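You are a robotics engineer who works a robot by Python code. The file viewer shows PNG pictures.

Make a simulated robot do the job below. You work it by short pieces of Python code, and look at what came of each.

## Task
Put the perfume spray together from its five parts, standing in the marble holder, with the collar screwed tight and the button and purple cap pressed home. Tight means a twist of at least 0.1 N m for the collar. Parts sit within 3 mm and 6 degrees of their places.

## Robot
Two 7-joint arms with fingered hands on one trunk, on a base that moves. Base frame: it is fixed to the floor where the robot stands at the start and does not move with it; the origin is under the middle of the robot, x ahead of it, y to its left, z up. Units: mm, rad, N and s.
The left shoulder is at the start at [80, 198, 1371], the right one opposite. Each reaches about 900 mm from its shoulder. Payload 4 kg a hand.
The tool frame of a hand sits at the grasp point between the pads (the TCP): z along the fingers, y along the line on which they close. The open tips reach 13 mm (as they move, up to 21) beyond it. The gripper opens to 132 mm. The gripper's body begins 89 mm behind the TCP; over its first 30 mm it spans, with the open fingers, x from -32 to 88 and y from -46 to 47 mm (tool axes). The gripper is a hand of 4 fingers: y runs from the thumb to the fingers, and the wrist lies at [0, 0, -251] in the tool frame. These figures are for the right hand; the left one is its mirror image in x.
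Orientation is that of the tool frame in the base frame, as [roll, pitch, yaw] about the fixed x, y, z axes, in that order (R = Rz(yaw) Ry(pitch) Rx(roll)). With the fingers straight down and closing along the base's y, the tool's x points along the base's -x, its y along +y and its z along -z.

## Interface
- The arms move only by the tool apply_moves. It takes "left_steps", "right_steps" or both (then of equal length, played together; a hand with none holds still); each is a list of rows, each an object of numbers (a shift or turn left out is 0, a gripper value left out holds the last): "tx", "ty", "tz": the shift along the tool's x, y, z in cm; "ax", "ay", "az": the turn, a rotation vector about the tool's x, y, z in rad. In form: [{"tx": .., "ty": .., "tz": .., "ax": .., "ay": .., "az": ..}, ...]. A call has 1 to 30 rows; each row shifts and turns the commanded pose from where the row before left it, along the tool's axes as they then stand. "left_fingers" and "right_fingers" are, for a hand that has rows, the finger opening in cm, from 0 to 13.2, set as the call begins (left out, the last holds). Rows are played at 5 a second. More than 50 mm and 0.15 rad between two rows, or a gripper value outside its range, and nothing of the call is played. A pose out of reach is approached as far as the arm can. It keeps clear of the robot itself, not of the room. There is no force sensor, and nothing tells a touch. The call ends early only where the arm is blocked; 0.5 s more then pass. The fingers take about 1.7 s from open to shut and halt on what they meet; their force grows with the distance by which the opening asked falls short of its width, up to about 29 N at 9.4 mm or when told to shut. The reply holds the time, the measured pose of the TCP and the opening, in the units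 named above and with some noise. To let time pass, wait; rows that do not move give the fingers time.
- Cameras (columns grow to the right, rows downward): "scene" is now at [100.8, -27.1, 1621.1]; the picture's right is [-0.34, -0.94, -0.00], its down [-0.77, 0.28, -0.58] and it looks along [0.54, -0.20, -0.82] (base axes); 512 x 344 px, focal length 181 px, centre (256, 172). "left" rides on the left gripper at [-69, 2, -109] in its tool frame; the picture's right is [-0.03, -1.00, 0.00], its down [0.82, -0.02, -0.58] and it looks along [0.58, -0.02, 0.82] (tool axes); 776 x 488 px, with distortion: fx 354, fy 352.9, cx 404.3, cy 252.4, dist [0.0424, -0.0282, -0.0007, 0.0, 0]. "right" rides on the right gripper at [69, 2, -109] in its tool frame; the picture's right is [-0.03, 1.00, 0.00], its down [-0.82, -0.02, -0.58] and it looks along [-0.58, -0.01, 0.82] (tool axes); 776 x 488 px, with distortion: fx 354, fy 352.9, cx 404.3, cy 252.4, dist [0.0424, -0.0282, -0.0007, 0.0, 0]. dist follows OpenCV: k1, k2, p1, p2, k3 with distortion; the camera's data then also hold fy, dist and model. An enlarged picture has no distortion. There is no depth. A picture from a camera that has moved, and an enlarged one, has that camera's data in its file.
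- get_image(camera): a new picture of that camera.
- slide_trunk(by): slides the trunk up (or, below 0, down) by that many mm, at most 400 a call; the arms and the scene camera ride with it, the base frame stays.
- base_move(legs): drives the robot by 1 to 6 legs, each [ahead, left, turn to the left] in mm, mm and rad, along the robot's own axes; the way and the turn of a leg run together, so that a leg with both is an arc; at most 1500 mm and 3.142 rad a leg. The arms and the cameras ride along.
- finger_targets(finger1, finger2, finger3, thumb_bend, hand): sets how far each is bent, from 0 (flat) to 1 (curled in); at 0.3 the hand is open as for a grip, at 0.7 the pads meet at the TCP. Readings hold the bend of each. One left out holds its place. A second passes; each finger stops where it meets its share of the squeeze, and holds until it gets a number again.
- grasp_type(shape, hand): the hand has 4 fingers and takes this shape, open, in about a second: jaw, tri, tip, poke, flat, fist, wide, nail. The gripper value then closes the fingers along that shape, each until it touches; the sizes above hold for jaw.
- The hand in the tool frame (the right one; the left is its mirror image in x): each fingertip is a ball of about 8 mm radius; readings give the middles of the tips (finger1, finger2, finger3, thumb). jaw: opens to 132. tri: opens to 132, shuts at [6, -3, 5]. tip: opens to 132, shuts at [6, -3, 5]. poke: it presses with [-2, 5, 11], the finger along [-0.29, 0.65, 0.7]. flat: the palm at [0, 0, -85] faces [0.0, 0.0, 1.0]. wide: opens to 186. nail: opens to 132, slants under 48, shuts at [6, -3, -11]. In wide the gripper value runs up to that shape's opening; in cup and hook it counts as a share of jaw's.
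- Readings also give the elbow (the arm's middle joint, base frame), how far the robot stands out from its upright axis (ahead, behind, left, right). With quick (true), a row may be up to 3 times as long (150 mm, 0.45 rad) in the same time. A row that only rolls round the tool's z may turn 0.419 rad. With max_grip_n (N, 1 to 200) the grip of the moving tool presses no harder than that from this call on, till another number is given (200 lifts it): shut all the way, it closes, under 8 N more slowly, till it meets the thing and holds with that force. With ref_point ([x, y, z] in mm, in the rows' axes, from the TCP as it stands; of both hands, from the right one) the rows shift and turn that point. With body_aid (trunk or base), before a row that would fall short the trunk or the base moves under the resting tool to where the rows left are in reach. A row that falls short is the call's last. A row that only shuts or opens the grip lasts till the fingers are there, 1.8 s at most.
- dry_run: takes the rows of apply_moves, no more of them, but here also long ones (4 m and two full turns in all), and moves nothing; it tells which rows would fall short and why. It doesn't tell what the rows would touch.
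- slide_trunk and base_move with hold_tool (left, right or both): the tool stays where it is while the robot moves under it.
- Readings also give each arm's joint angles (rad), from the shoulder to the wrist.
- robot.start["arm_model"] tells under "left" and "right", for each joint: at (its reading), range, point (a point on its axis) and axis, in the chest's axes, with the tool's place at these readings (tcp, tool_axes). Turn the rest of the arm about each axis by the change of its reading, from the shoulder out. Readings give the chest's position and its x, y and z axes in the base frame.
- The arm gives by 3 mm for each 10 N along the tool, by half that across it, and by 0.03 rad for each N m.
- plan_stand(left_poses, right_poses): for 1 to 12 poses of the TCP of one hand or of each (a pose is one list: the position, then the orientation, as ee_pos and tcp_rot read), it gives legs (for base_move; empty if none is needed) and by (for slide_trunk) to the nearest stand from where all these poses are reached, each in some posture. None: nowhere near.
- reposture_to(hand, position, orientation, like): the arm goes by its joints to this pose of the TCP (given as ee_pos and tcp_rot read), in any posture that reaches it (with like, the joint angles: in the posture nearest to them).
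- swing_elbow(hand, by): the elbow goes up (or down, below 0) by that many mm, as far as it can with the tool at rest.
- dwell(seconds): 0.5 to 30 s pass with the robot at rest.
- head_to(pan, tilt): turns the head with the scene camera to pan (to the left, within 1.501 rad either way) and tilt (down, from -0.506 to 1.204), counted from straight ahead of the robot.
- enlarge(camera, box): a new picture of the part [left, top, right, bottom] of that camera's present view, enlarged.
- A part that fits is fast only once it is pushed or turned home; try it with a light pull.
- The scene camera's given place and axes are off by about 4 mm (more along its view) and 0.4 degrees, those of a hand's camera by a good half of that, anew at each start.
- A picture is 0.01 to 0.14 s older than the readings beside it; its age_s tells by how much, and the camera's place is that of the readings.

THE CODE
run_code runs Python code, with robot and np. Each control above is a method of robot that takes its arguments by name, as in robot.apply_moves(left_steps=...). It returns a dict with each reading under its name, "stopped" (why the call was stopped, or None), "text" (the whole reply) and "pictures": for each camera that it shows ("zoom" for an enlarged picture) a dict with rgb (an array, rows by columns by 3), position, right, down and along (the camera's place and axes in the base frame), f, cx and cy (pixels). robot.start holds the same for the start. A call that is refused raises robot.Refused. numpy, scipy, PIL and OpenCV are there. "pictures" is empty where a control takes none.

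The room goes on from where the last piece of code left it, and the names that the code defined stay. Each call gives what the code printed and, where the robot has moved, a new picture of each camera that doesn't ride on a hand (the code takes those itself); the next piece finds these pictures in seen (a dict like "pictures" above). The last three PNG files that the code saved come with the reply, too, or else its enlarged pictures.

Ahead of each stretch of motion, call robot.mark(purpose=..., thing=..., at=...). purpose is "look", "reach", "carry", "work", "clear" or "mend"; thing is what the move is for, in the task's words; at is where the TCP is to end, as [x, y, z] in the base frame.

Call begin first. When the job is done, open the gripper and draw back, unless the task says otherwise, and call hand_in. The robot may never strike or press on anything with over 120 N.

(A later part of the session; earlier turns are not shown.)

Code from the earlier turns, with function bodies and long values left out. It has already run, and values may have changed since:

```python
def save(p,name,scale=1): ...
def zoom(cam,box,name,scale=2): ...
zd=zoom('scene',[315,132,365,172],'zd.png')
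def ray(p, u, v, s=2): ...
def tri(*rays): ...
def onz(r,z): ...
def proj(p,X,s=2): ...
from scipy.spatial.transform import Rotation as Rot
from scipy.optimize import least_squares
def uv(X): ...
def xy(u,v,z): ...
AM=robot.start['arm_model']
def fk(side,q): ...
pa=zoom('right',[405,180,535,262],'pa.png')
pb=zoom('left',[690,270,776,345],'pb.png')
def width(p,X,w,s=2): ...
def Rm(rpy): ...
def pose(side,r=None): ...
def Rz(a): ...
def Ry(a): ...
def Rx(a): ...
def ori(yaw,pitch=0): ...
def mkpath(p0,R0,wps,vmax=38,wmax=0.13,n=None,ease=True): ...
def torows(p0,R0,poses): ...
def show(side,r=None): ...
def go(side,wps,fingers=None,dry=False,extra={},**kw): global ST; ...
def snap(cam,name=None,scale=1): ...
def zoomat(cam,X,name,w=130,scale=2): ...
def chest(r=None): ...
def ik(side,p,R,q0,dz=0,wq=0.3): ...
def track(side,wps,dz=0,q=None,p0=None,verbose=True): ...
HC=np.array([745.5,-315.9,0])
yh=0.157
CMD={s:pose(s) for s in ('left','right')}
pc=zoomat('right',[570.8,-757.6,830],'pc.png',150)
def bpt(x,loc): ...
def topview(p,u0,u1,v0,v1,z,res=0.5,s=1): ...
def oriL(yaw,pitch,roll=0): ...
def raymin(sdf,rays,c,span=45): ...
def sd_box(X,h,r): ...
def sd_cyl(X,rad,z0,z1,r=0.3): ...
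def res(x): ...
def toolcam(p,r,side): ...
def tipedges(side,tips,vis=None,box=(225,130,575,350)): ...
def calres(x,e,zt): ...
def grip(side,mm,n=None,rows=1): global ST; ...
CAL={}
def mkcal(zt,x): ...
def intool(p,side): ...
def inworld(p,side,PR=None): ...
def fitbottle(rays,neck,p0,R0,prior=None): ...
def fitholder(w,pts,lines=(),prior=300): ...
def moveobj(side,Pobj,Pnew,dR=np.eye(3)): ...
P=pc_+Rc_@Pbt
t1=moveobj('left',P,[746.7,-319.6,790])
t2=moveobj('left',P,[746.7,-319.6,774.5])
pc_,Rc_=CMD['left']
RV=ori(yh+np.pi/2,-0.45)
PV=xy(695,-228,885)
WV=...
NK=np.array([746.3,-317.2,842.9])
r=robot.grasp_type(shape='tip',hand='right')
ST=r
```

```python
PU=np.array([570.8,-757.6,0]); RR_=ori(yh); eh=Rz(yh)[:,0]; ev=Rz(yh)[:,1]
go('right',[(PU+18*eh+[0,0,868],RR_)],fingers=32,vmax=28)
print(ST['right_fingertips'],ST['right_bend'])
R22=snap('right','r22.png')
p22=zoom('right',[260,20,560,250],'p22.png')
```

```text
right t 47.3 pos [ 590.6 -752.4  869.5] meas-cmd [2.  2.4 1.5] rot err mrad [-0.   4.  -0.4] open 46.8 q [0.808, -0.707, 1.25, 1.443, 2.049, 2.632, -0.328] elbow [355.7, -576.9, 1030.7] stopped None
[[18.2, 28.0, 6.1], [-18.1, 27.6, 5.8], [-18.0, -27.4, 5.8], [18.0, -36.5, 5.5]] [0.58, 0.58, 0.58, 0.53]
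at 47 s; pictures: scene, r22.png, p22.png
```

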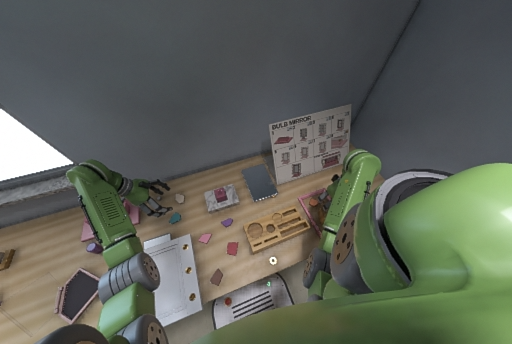

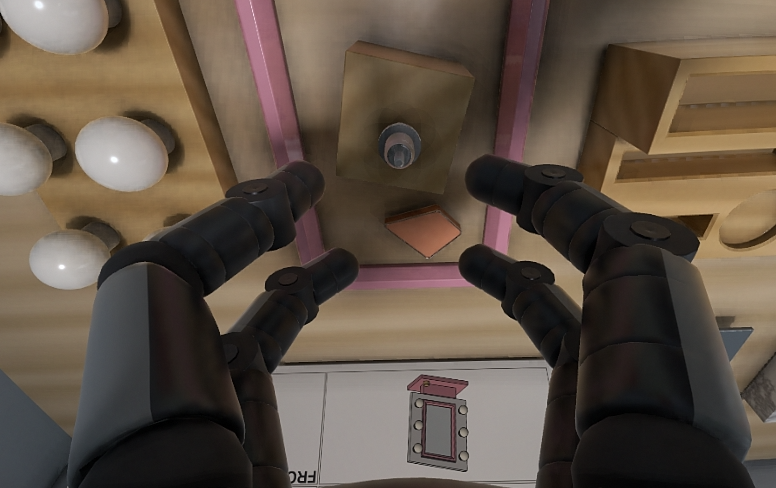

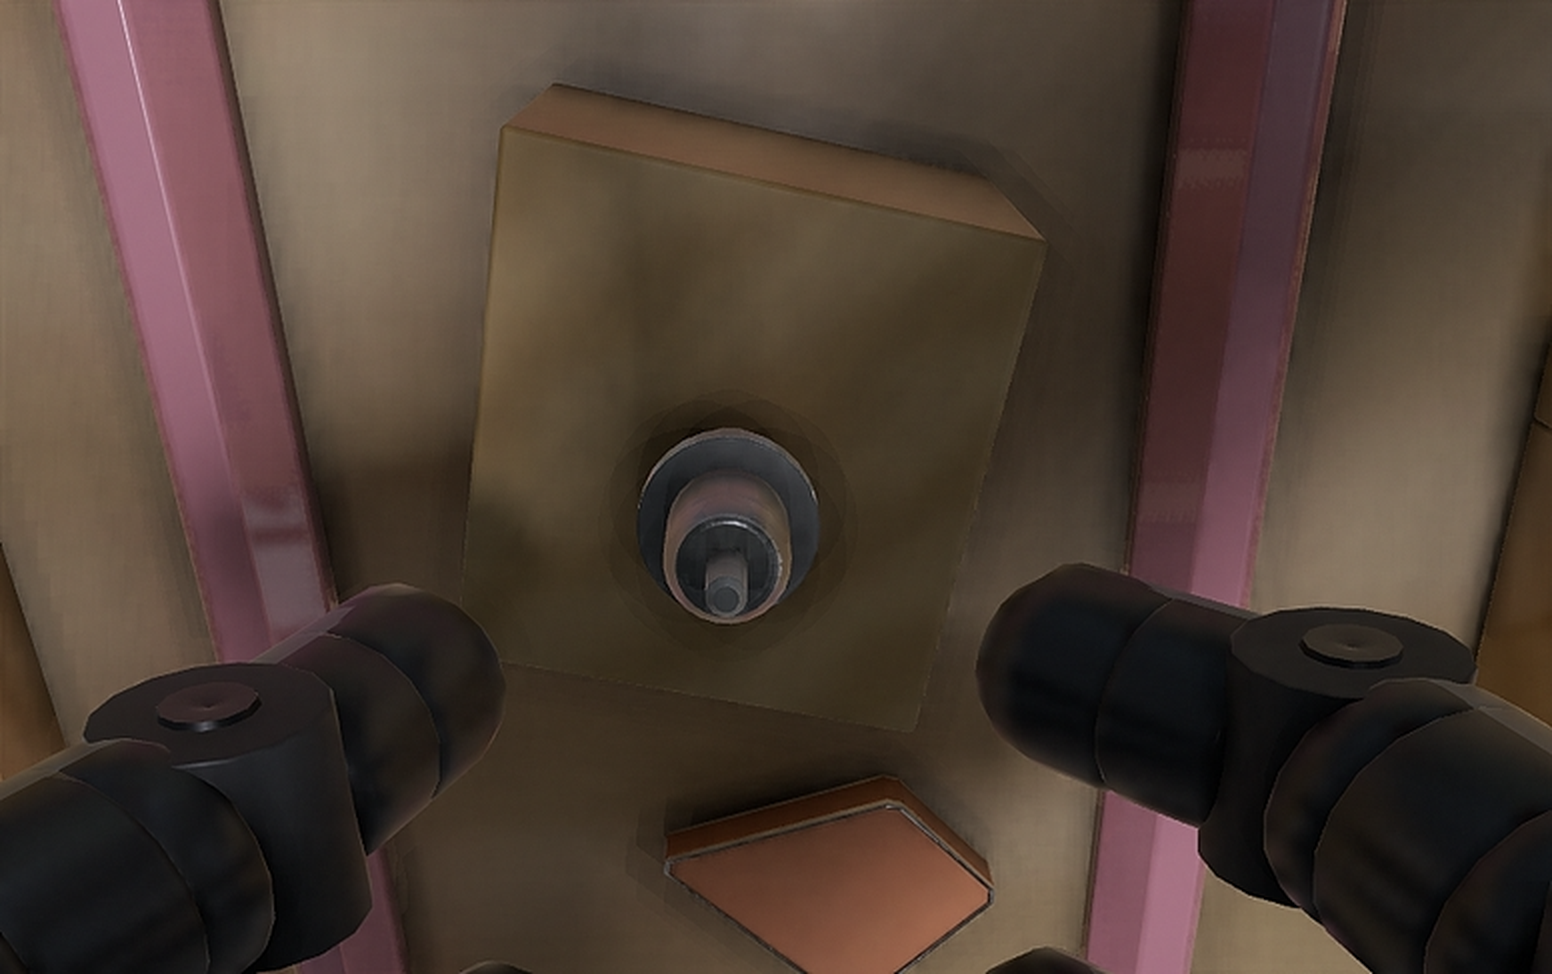

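```python
r=robot.get_image(camera='right'); print(r.keys()); R23=r['pictures']['right']; save(R23,'r23.png')
d=robot.dry_run(right_steps=[{'tz':0.0}]); print(d.keys(),d['text'])
```

```text
dict_keys(['stopped', 'text', 'taken', 'pictures'])
dict_keys(['stopped', 'text', 'every row is in reach', 'right fingertips at the last pose, as now bent (base frame)', 'pictures']) every row is in reach
right fingertips at the last pose, as now bent (base frame): [[567.0, -732.0, 864.0], [603.0, -726.0, 864.0], [611.0, -776.0, 864.0], [575.0, -784.0, 864.0]]
at 47 s; pictures: scene, r23.png
```

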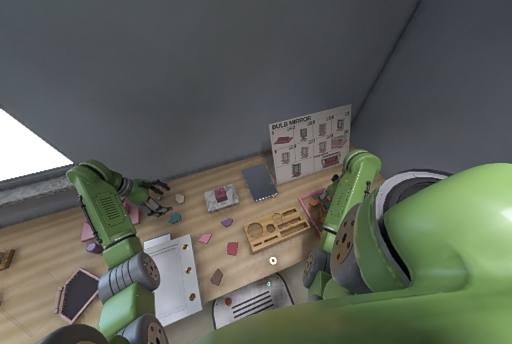

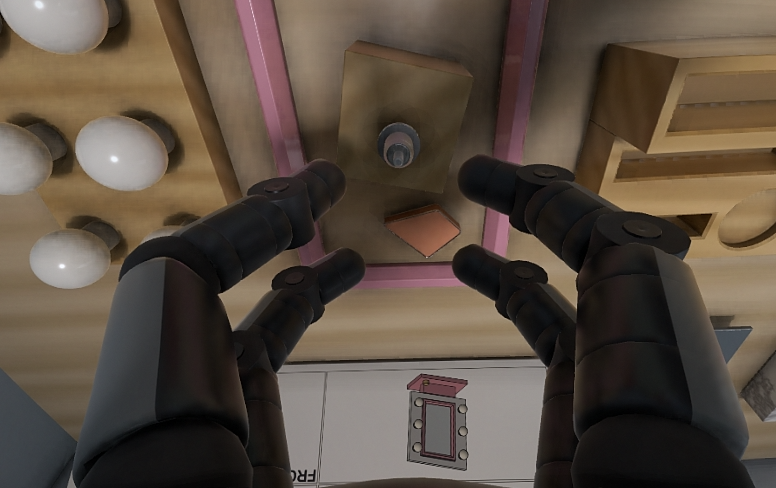

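```python
p23=zoom('right',[330,90,480,210],'p23.png')
print(CAL['right'])
```

```text
{'position': array([  68.3,    0.8, -106.9]), 'right': array([-0.,  1., -0.]), 'down': array([-0.8, -0. , -0.6]), 'along': array([-0.6, -0. ,  0.8])}
at 47 s; pictures: p23.png
```

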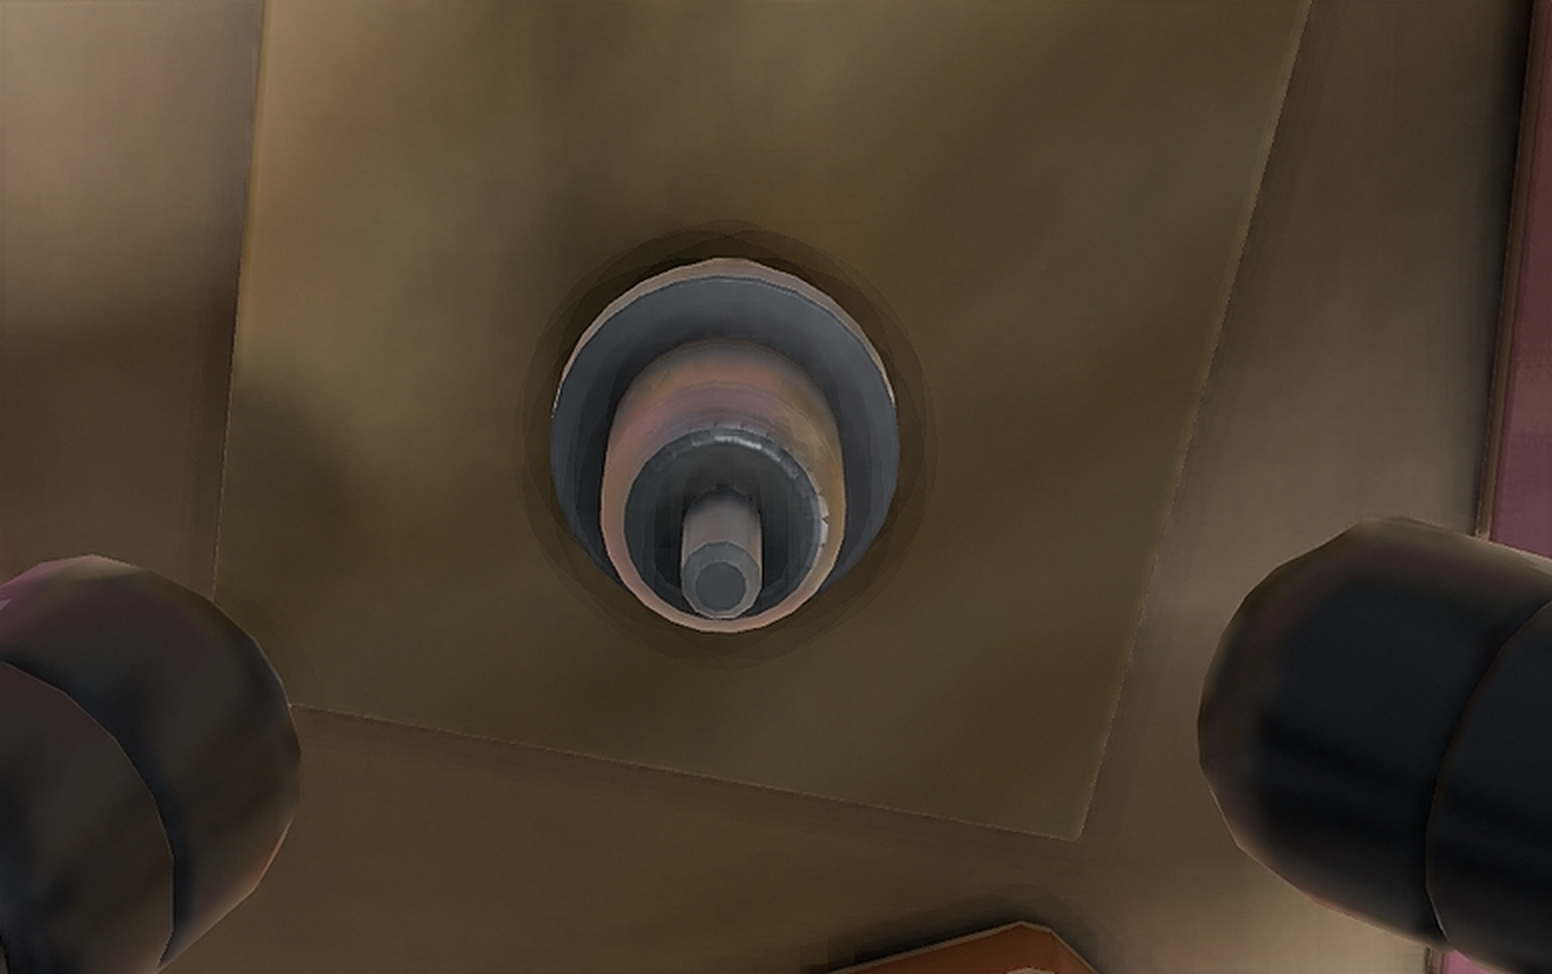

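```python
print('stem',tri(ray(pa,799,752),ray(pc,836,719),ray(p23,720,587)),tri(ray(pb,1132,795),ray(p23,720,587)))
wt=intool(p23,'right')
for nm,px,dz in (('flange',(725,447),828.4),('bodytop',(722,530),839.5),('stem',(720,587),846.7)):
    o,d=ray(wt,*px); print(nm,[o+d*(z-o[2])/d[2] for z in (868-dz,869.5-dz)])
print('depth from flange width',18.3*p23['f']/(348/2), 'at',(np.array([570.8,-757.6,828.4])-p23['position'])@p23['along'])
l23=zoomat('left',[571,-757,850],'l23.png',100)
```

```text
stem (array([ 569.8, -758.8,  848.8]), [0.36, 0.24, 0.12]) (array([ 570.3, -758.6,  846.1]), [0.53, 0.53])
flange [array([19.6, -2.9, 39.6]), array([19.1, -3. , 41.1])]
bodytop [array([19.3, -3. , 28.5]), array([18.7, -3. , 30. ])]
stem [array([19.2, -3. , 21.3]), array([18.6, -3. , 22.8])]
depth from flange width 152.32120689655173 at 153.95608
at 47 s; pictures: l23.png
```

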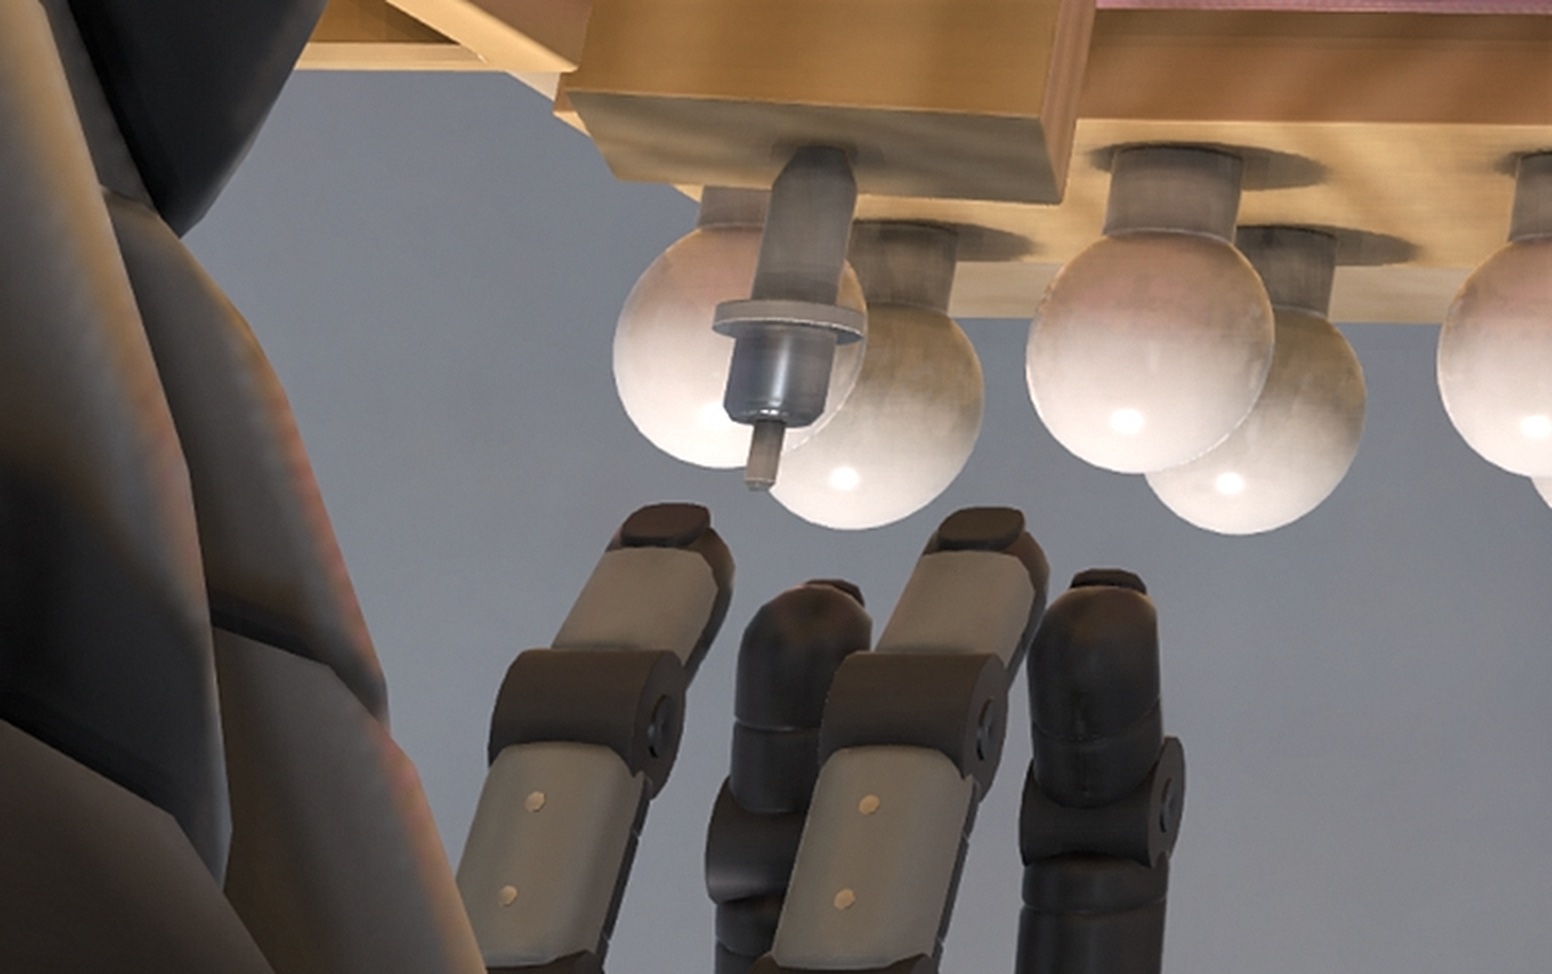

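```python
pc_,Rc_=CMD['right']
g1=pc_+Rc_@np.array([0.8,-2.8,10]); g2=pc_+Rc_@np.array([0.8,-2.8,25.3])
go('right',[(g1,Rc_),(g2,Rc_)],fingers=22,vmax=6)
print(ST['right_fingertips'])
p24=zoom('right',[300,100,510,260],'p24.png')
l24=zoomat('left',[571,-757,840],'l24.png',100)
```

```text
right t 49.7 pos [ 589.1 -757.8  846.2] meas-cmd [ 0.9 -0.1  3.5] rot err mrad [ 2.2  2.4 -0.4] open 23.1 q [0.82, -0.653, 1.129, 1.475, 2.122, 2.545, -0.269] elbow [352.7, -574.7, 1015.9] stopped None
[[18.1, 19.4, 5.5], [-18.4, 19.3, 4.9], [-18.1, -19.6, 4.5], [17.9, -19.4, 5.3]]
at 50 s; pictures: scene, p24.png, l24.png
```

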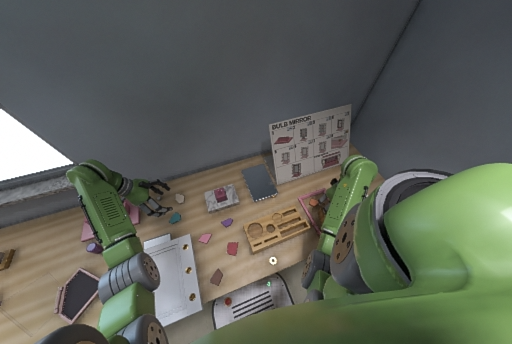

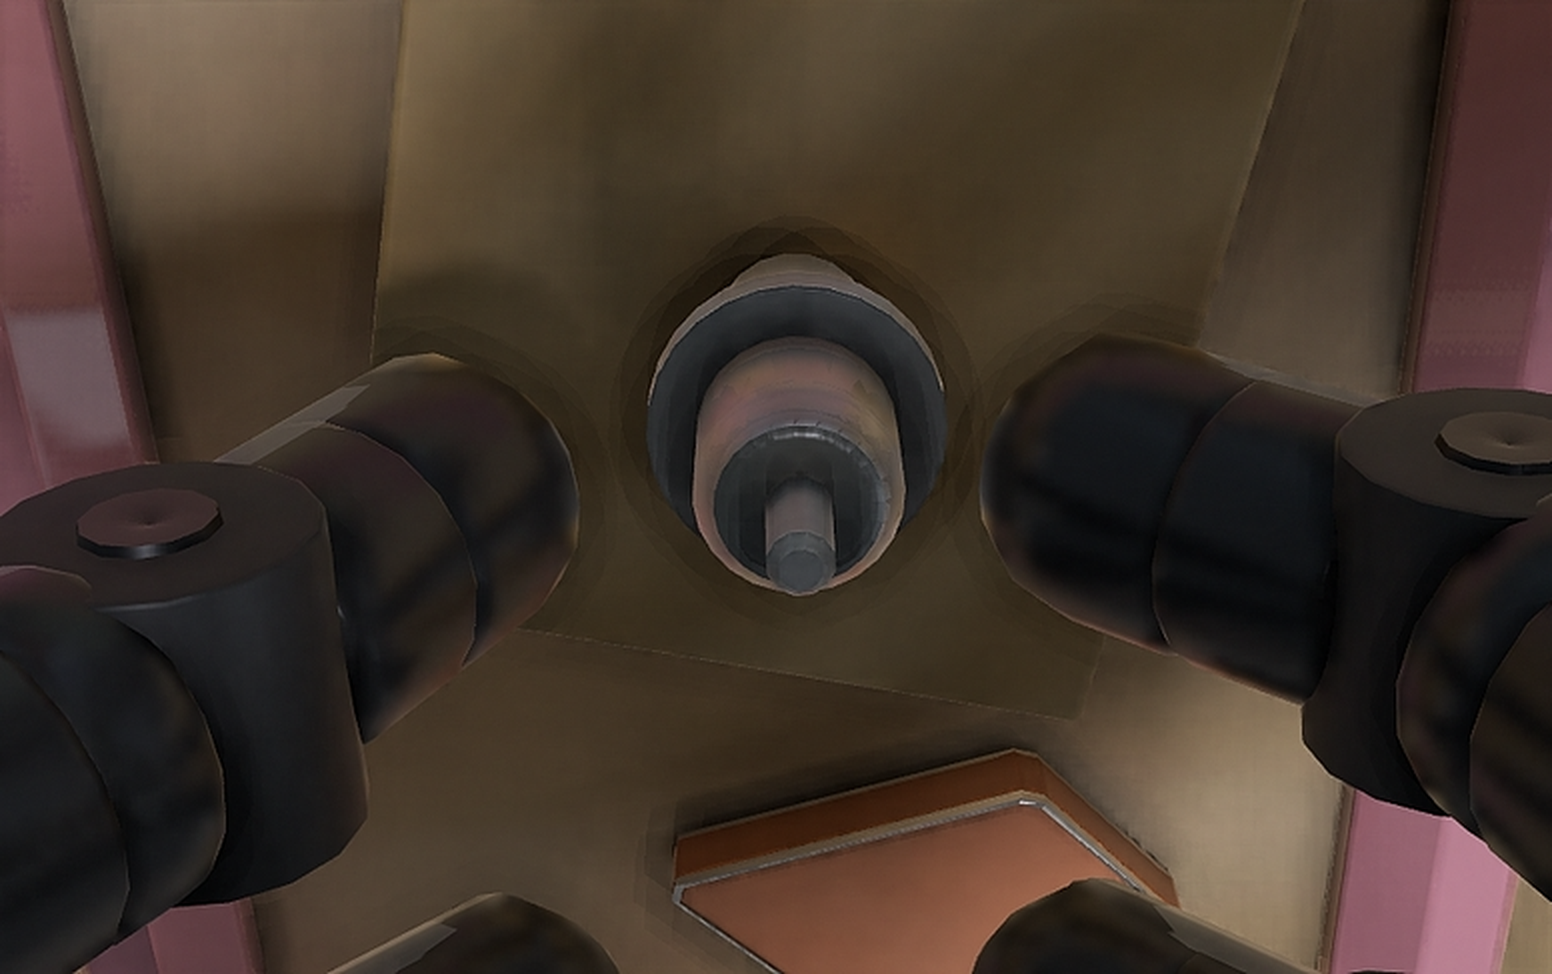

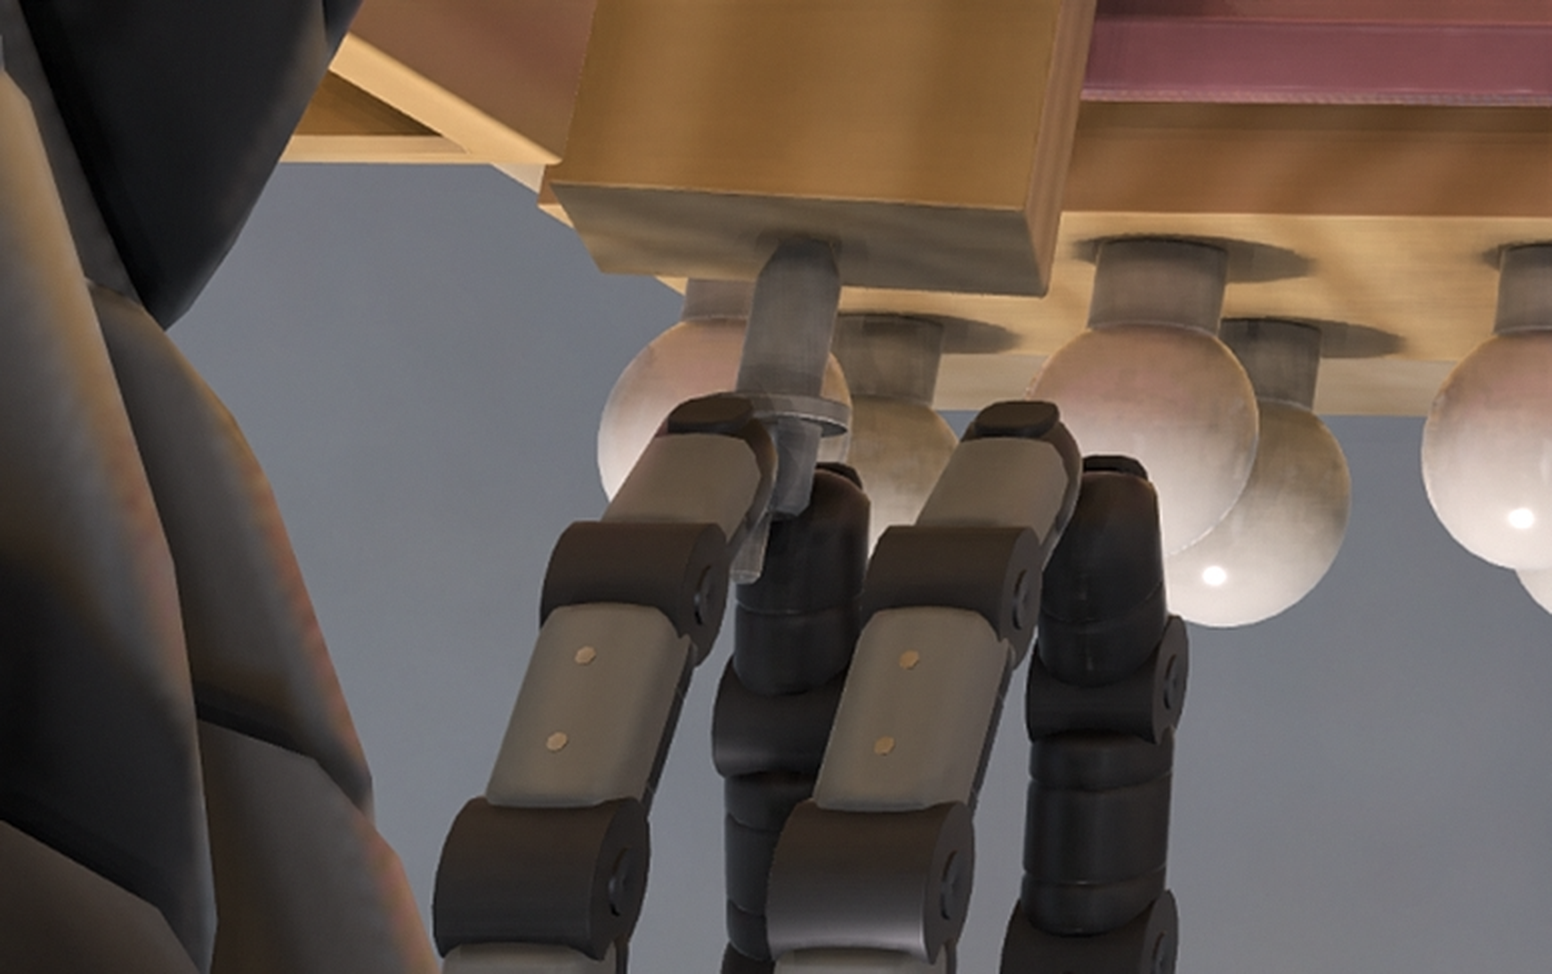

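```python
pc_,Rc_=CMD['right']
go('right',[(pc_+Rc_@np.array([-0.6,1.1,1.7]),Rc_)])
p25=zoom('right',[300,100,510,260],'p25.png')
grip('right',0,7)
p26=zoom('right',[300,100,510,260],'p26.png')
l26=zoomat('left',[571,-757,840],'l26.png',100)
```

```text
right t 50.4 pos [ 588.4 -756.3  842.8] meas-cmd [-0.2  0.2  1.8] rot err mrad [ 2.2  2.4 -0.4] open 23.1 q [0.817, -0.653, 1.119, 1.48, 2.128, 2.538, -0.26] elbow [349.8, -577.4, 1014.1] stopped None
right t 51.7 pos [ 588.5 -756.3  843. ] meas-cmd [-0.1  0.2  2. ] rot err mrad [ 2.2  2.4 -0.4] open 5.6 q [0.815, -0.653, 1.119, 1.48, 2.128, 2.539, -0.26] elbow [348.4, -573.3, 1016.9] stopped None
  tips [[17.7, 11.8, 4.8], [-17.4, 5.5, 4.7], [-18.0, -5.9, 5.3], [18.1, -13.1, 4.3]] bend [0.68, 0.71, 0.71, 0.67]
at 52 s; pictures: scene, p25.png, p26.png, l26.png
```

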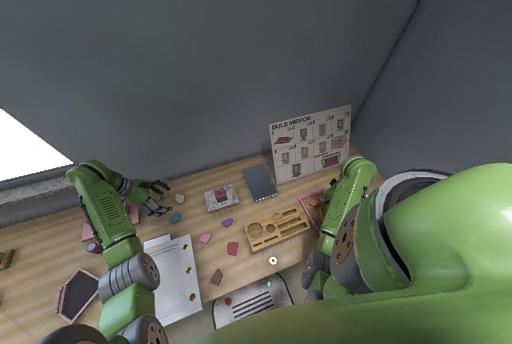

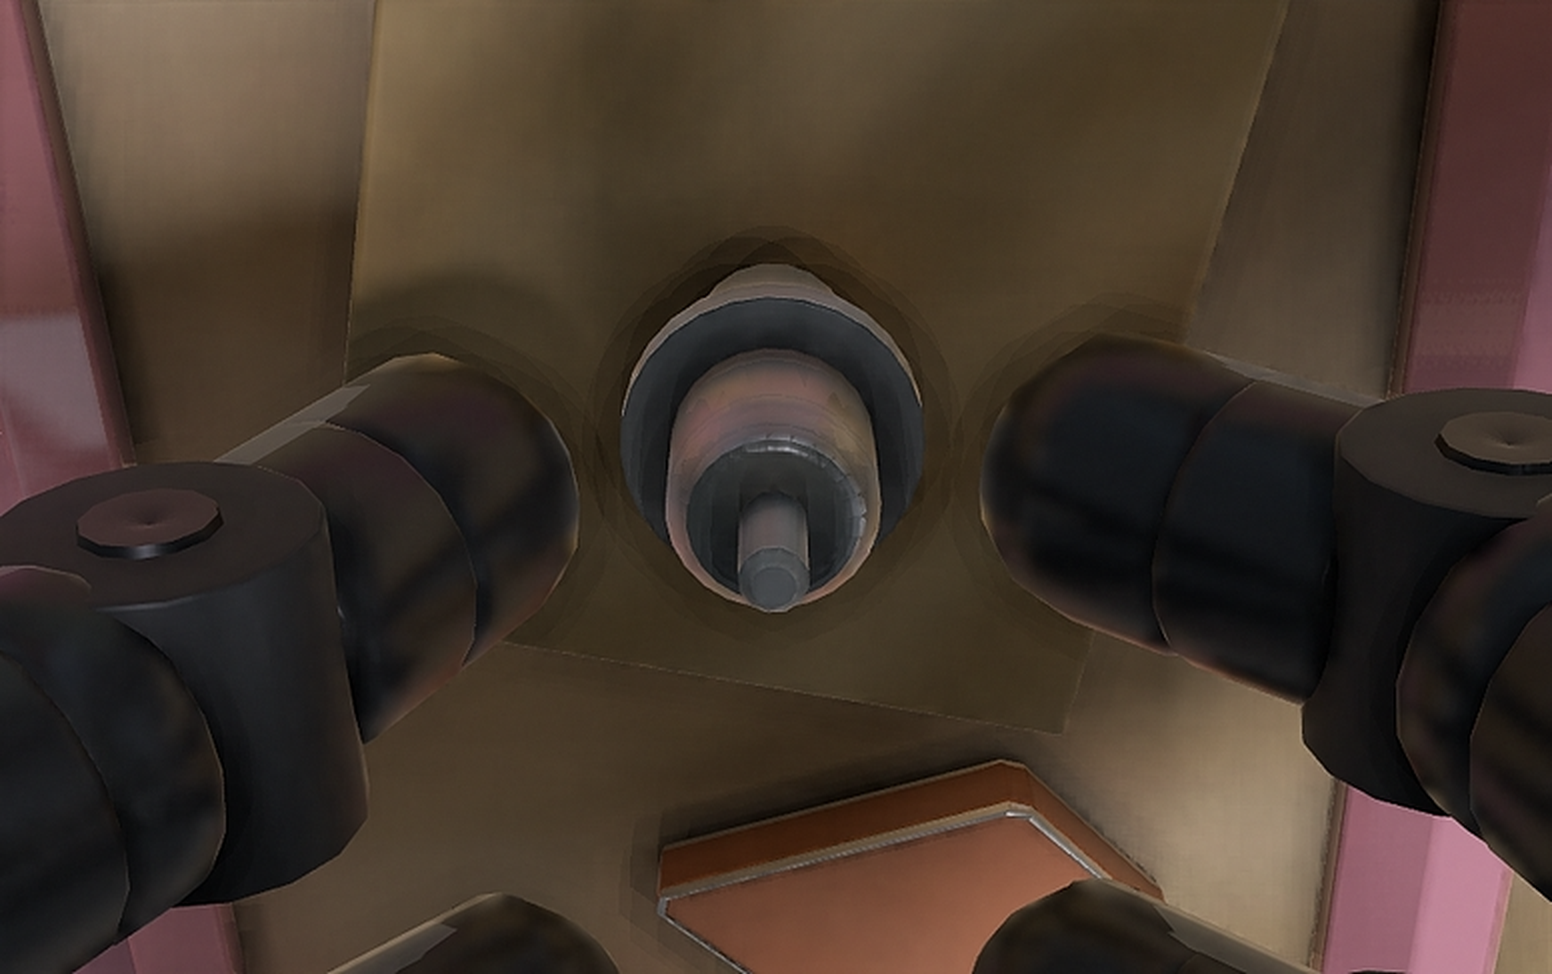

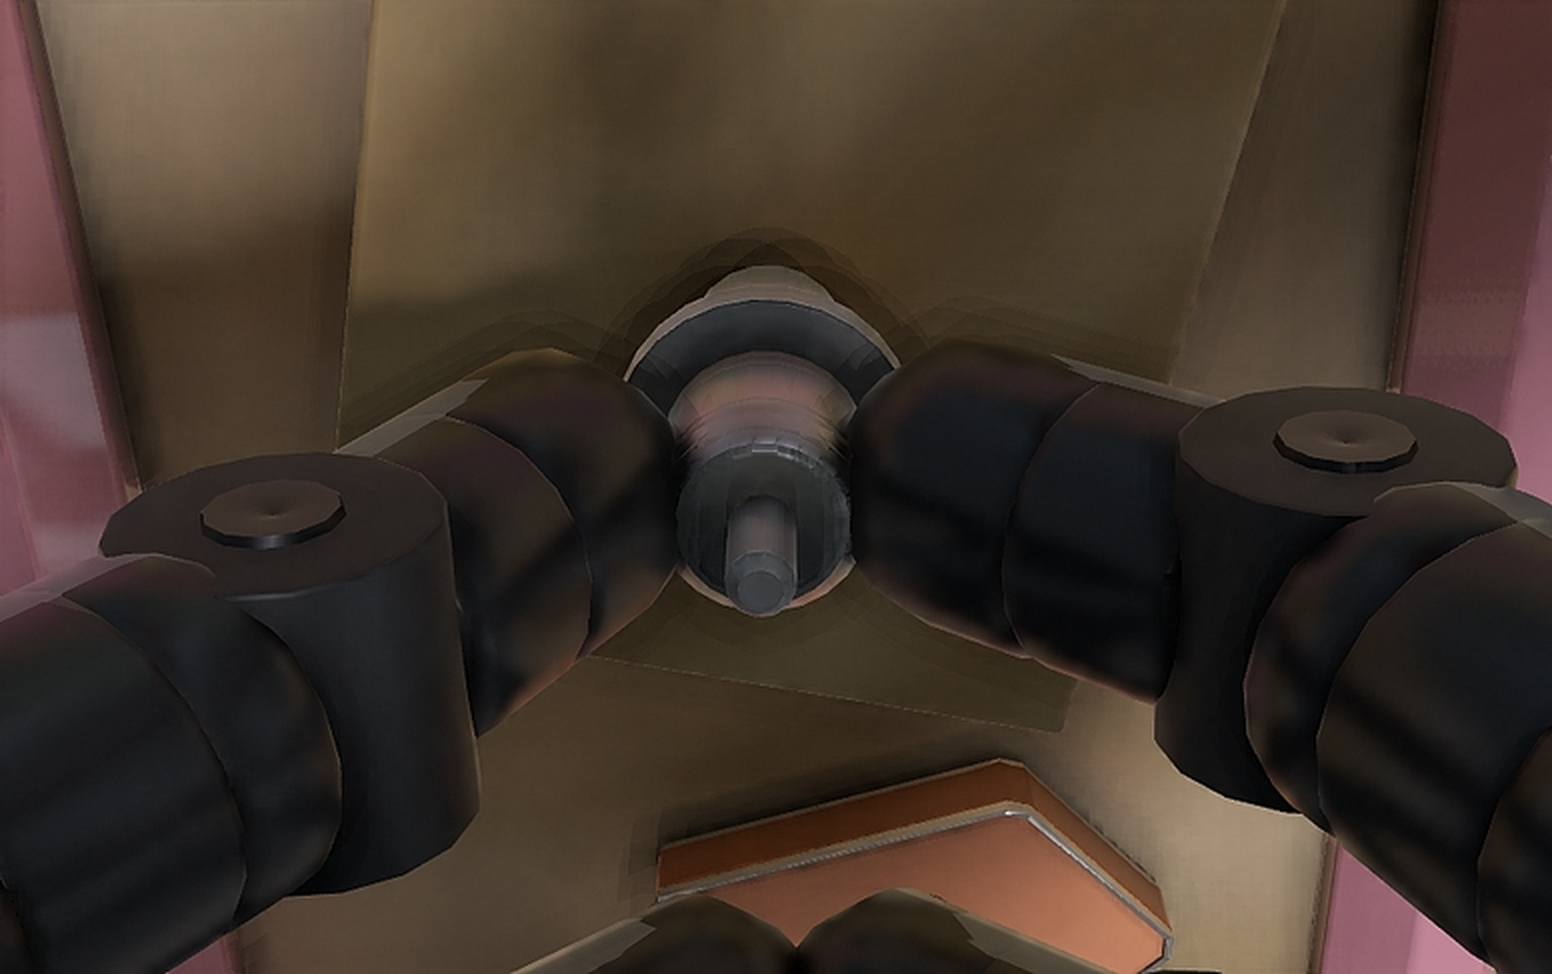

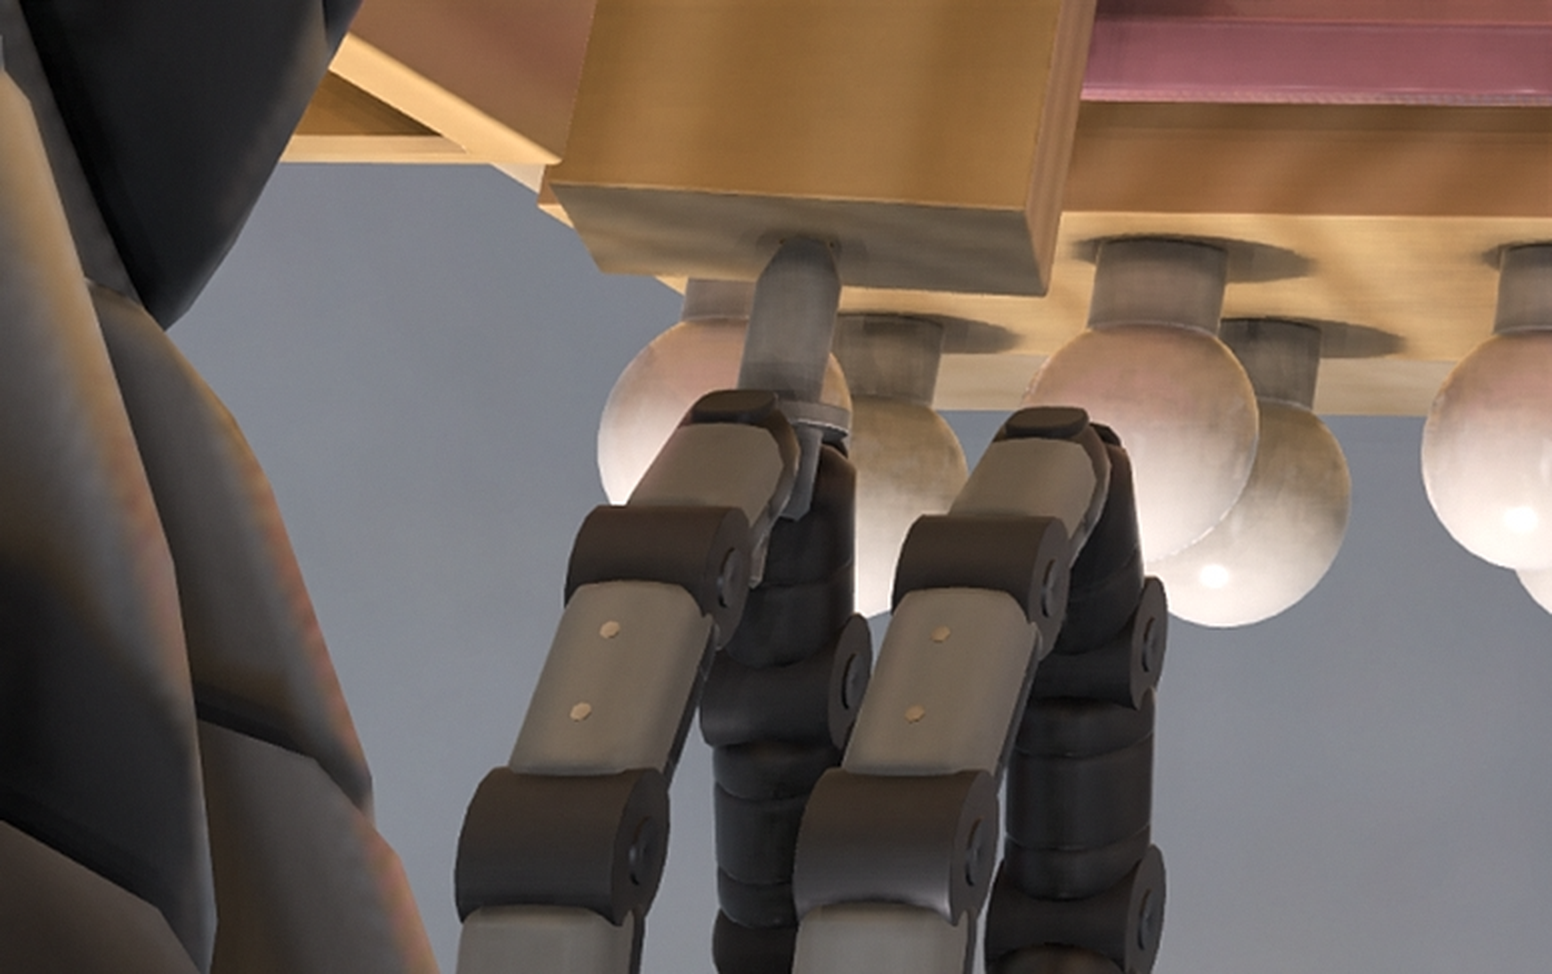

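```python
robot.mark(purpose='carry',thing='pump',at=[764,-314,874])
pc_,Rc_=CMD['right']
go('right',[(pc_+[0,0,62],Rc_)],vmax=9)
print(ST['right_fingertips'])
p27=zoom('right',[300,60,510,260],'p27.png')
l27=zoomat('left',[571,-757,860],'l27.png',130)
```

```text
right t 53.9 pos [ 588.5 -755.   897. ] meas-cmd [-0.1  1.5 -6. ] rot err mrad [ 0.3  2.1 -0.4] open 5.0 q [0.812, -0.738, 1.375, 1.419, 1.861, 2.847, -0.522] elbow [360.6, -581.3, 1038.3] stopped None
[[17.6, 10.8, 6.6], [-18.9, 6.2, 3.3], [-17.7, -5.6, 3.3], [18.2, -12.3, 5.0]]
at 54 s; pictures: scene, p27.png, l27.png
```

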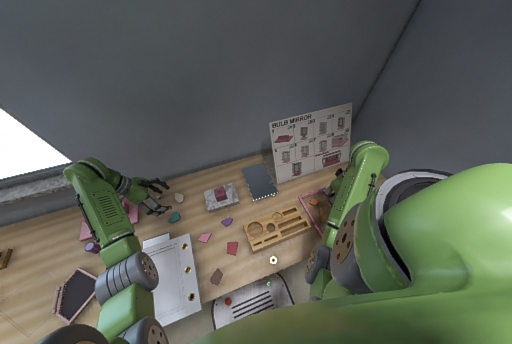

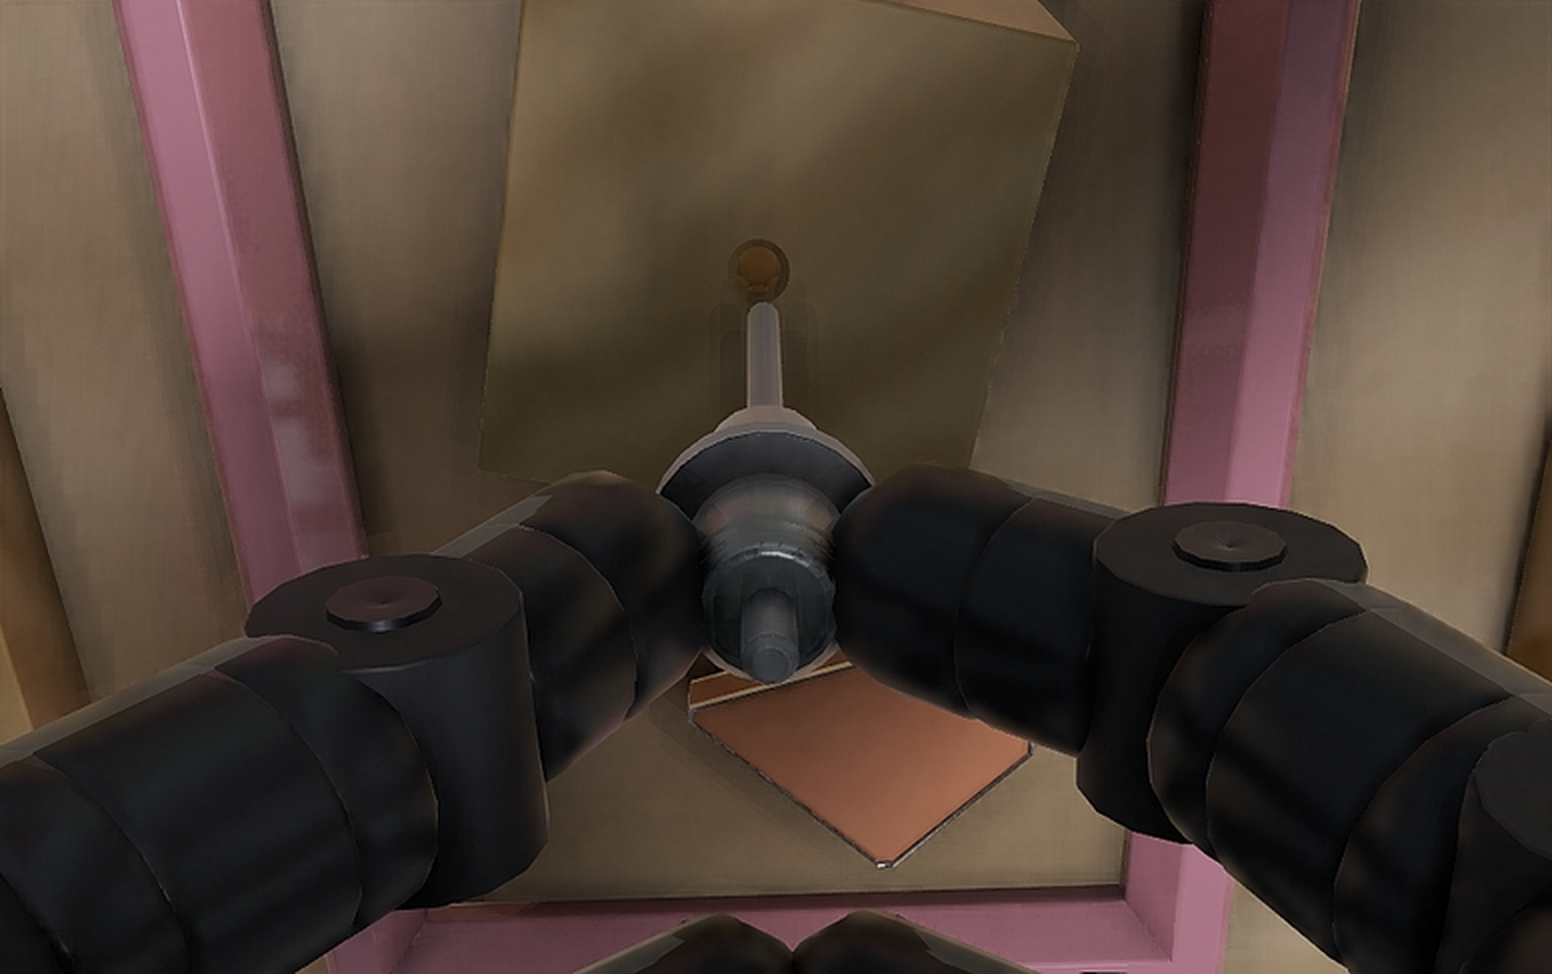

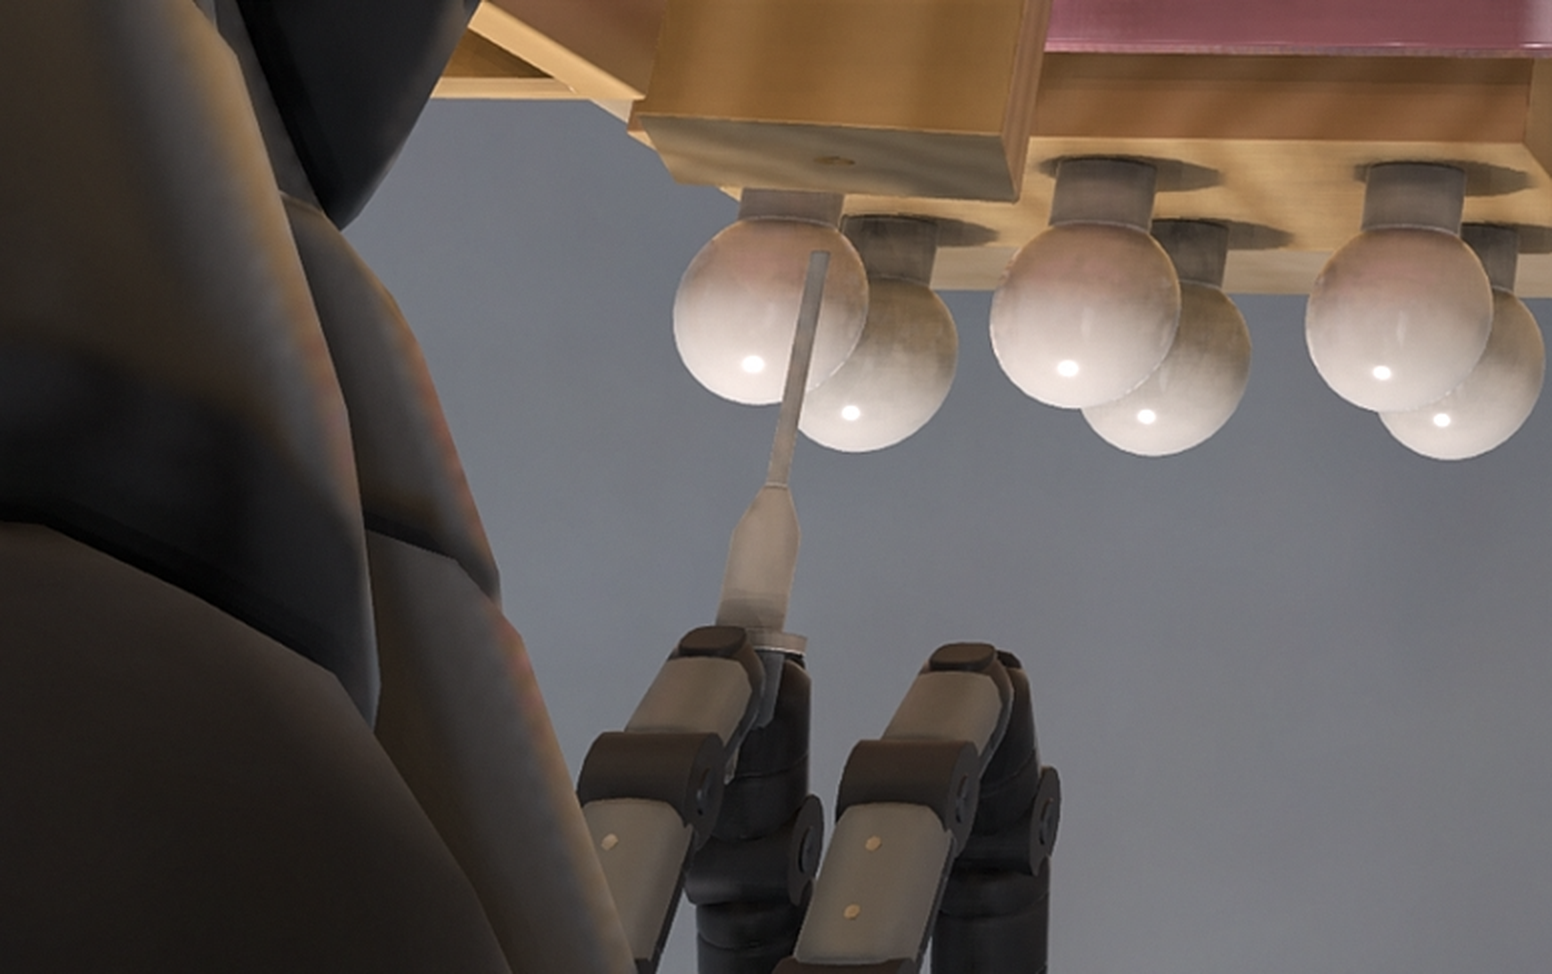

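```python
from scipy.optimize import minimize
def postures(side,p,R,dz=0,q=None):
    q=np.array(ST[side+'_joint angles']) if q is None else np.array(q); c,Rc=chest(); c=c+[0,0,dz]; pl=Rc.T@(np.array(p)-c); Rl=Rc.T@R; rg=np.array(AM[side]['range'])
    q=ik(side,p,R,q,dz)[0]
    for q3 in np.arange(0.0,1.7,0.2):
        def f(qq):
            t,Rr,_=fk(side,qq); return np.concatenate([t-pl,300*Rot.from_matrix(Rr.T@Rl).as_rotvec(),[300*(qq[2]-q3)]])
        s=least_squares(f,np.clip(q,rg[:,0]+1e-3,rg[:,1]-1e-3),bounds=(rg[:,0],rg[:,1]))
        if np.linalg.norm(s.fun)<1: print('    ',' '.join('%.2f'%x for x in s.x),'elbow z',round((Rc@fk(side,s.x)[2][3]+c)[2]))
for dz in (0,40):
    for p in (PU+18*eh+[0,0,915],HC+18*eh+[0,0,930]):
        print(dz,p); postures('right',p,RR_,dz)
print('organizer top',tri(ray(zd,424,548),ray(R22,681,59,1)))
print('tube tip',tri(ray(l27,820,252),ray(p27,764,313)),'tool',)
```

```text
0 [ 588.6 -754.8  915. ]
     0.81 -0.86 1.60 1.27 1.98 2.72 -0.41 elbow z 1066
0 [ 763.3 -313.1  930. ]
     -0.39 0.18 1.00 0.85 1.96 2.74 0.78 elbow z 1079
     -0.39 0.12 1.20 0.63 2.12 2.55 0.95 elbow z 1102
     -0.39 0.09 1.40 0.37 2.26 2.36 1.09 elbow z 1131
40 [ 588.6 -754.8  915. ]
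     0.81 -0.65 1.20 1.50 1.89 2.82 -0.50 elbow z 1058
     0.81 -0.78 1.40 1.35 2.08 2.59 -0.30 elbow z 1081
     0.81 -0.91 1.60 1.19 2.22 2.41 -0.16 elbow z 1106
40 [ 763.3 -313.1  930. ]
     -0.40 0.28 0.60 1.16 1.92 2.78 0.75 elbow z 1076
     -0.40 0.20 0.80 0.98 2.05 2.63 0.88 elbow z 1091
     -0.40 0.13 1.00 0.79 2.17 2.48 0.99 elbow z 1110
     -0.40 0.08 1.20 0.56 2.28 2.33 1.10 elbow z 1135
     -0.40 0.06 1.40 0.28 2.39 2.16 1.21 elbow z 1166
organizer top (array([ 527.1, -653.8,  823.8]), [3.19, 3.19])
tube tip (array([ 569. , -758.8,  822.4]), [0.04, 0.04]) tool
at 54 s; pictures: none, as the robot has not moved
```

```python
r=robot.slide_trunk(by=40); ST=r
for s in CMD: CMD[s]=(CMD[s][0]+[0,0,40],CMD[s][1]); show(s)
print(r['chest position'])
TP=NK+18*eh; TP[2]=932
W=[(np.array([660,-620,938]),RR_),(np.array([745,-400,936]),RR_),(TP,RR_)]
go('right',W,dry=True)
```

```text
left t 54.5 pos [ 722.9 -108.7  885.1] meas-cmd [ -0.2   1.3 -39.9] rot err mrad [-1.2  1.3  2.1] open 75.8 q [0.25, 0.024, 0.892, 1.03, 2.478, 2.702, -1.203] elbow [431.6, -117.5, 1032.0] stopped the arm was blocked (arm near the robot's body); the commanded pose is now the measured one
right t 54.5 pos [ 588.6 -755.2  896.9] meas-cmd [ -0.    1.3 -46.1] rot err mrad [ 2.2  2.4 -0.4] open 5.0 q [0.812, -0.737, 1.374, 1.419, 1.861, 2.845, -0.522] elbow [360.6, -581.3, 1038.3] stopped the arm was blocked (arm near the robot's body); the commanded pose is now the measured one
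[239.6, -388.2, 1275.3]
15 right hand would fall short: row 1, 2, 3, 4, 5, 6, 7, 8, 9, 10, 11, 12, 13, 14, 15 (row 1: the arm would meet the robot's body; short by 17.0 mm and 0.0 rad; another posture of the arm reaches the last pose; with body_aid the robot looks for a place from which the rows are in reach)
right fingertips at the last pose, as now bent (base frame): [[745.0, -305.0, 879.0], [781.0, -304.0, 881.0], [783.0, -316.0, 880.0], [749.0, -328.0, 880.0]]
at 54 s; pictures: scene
```

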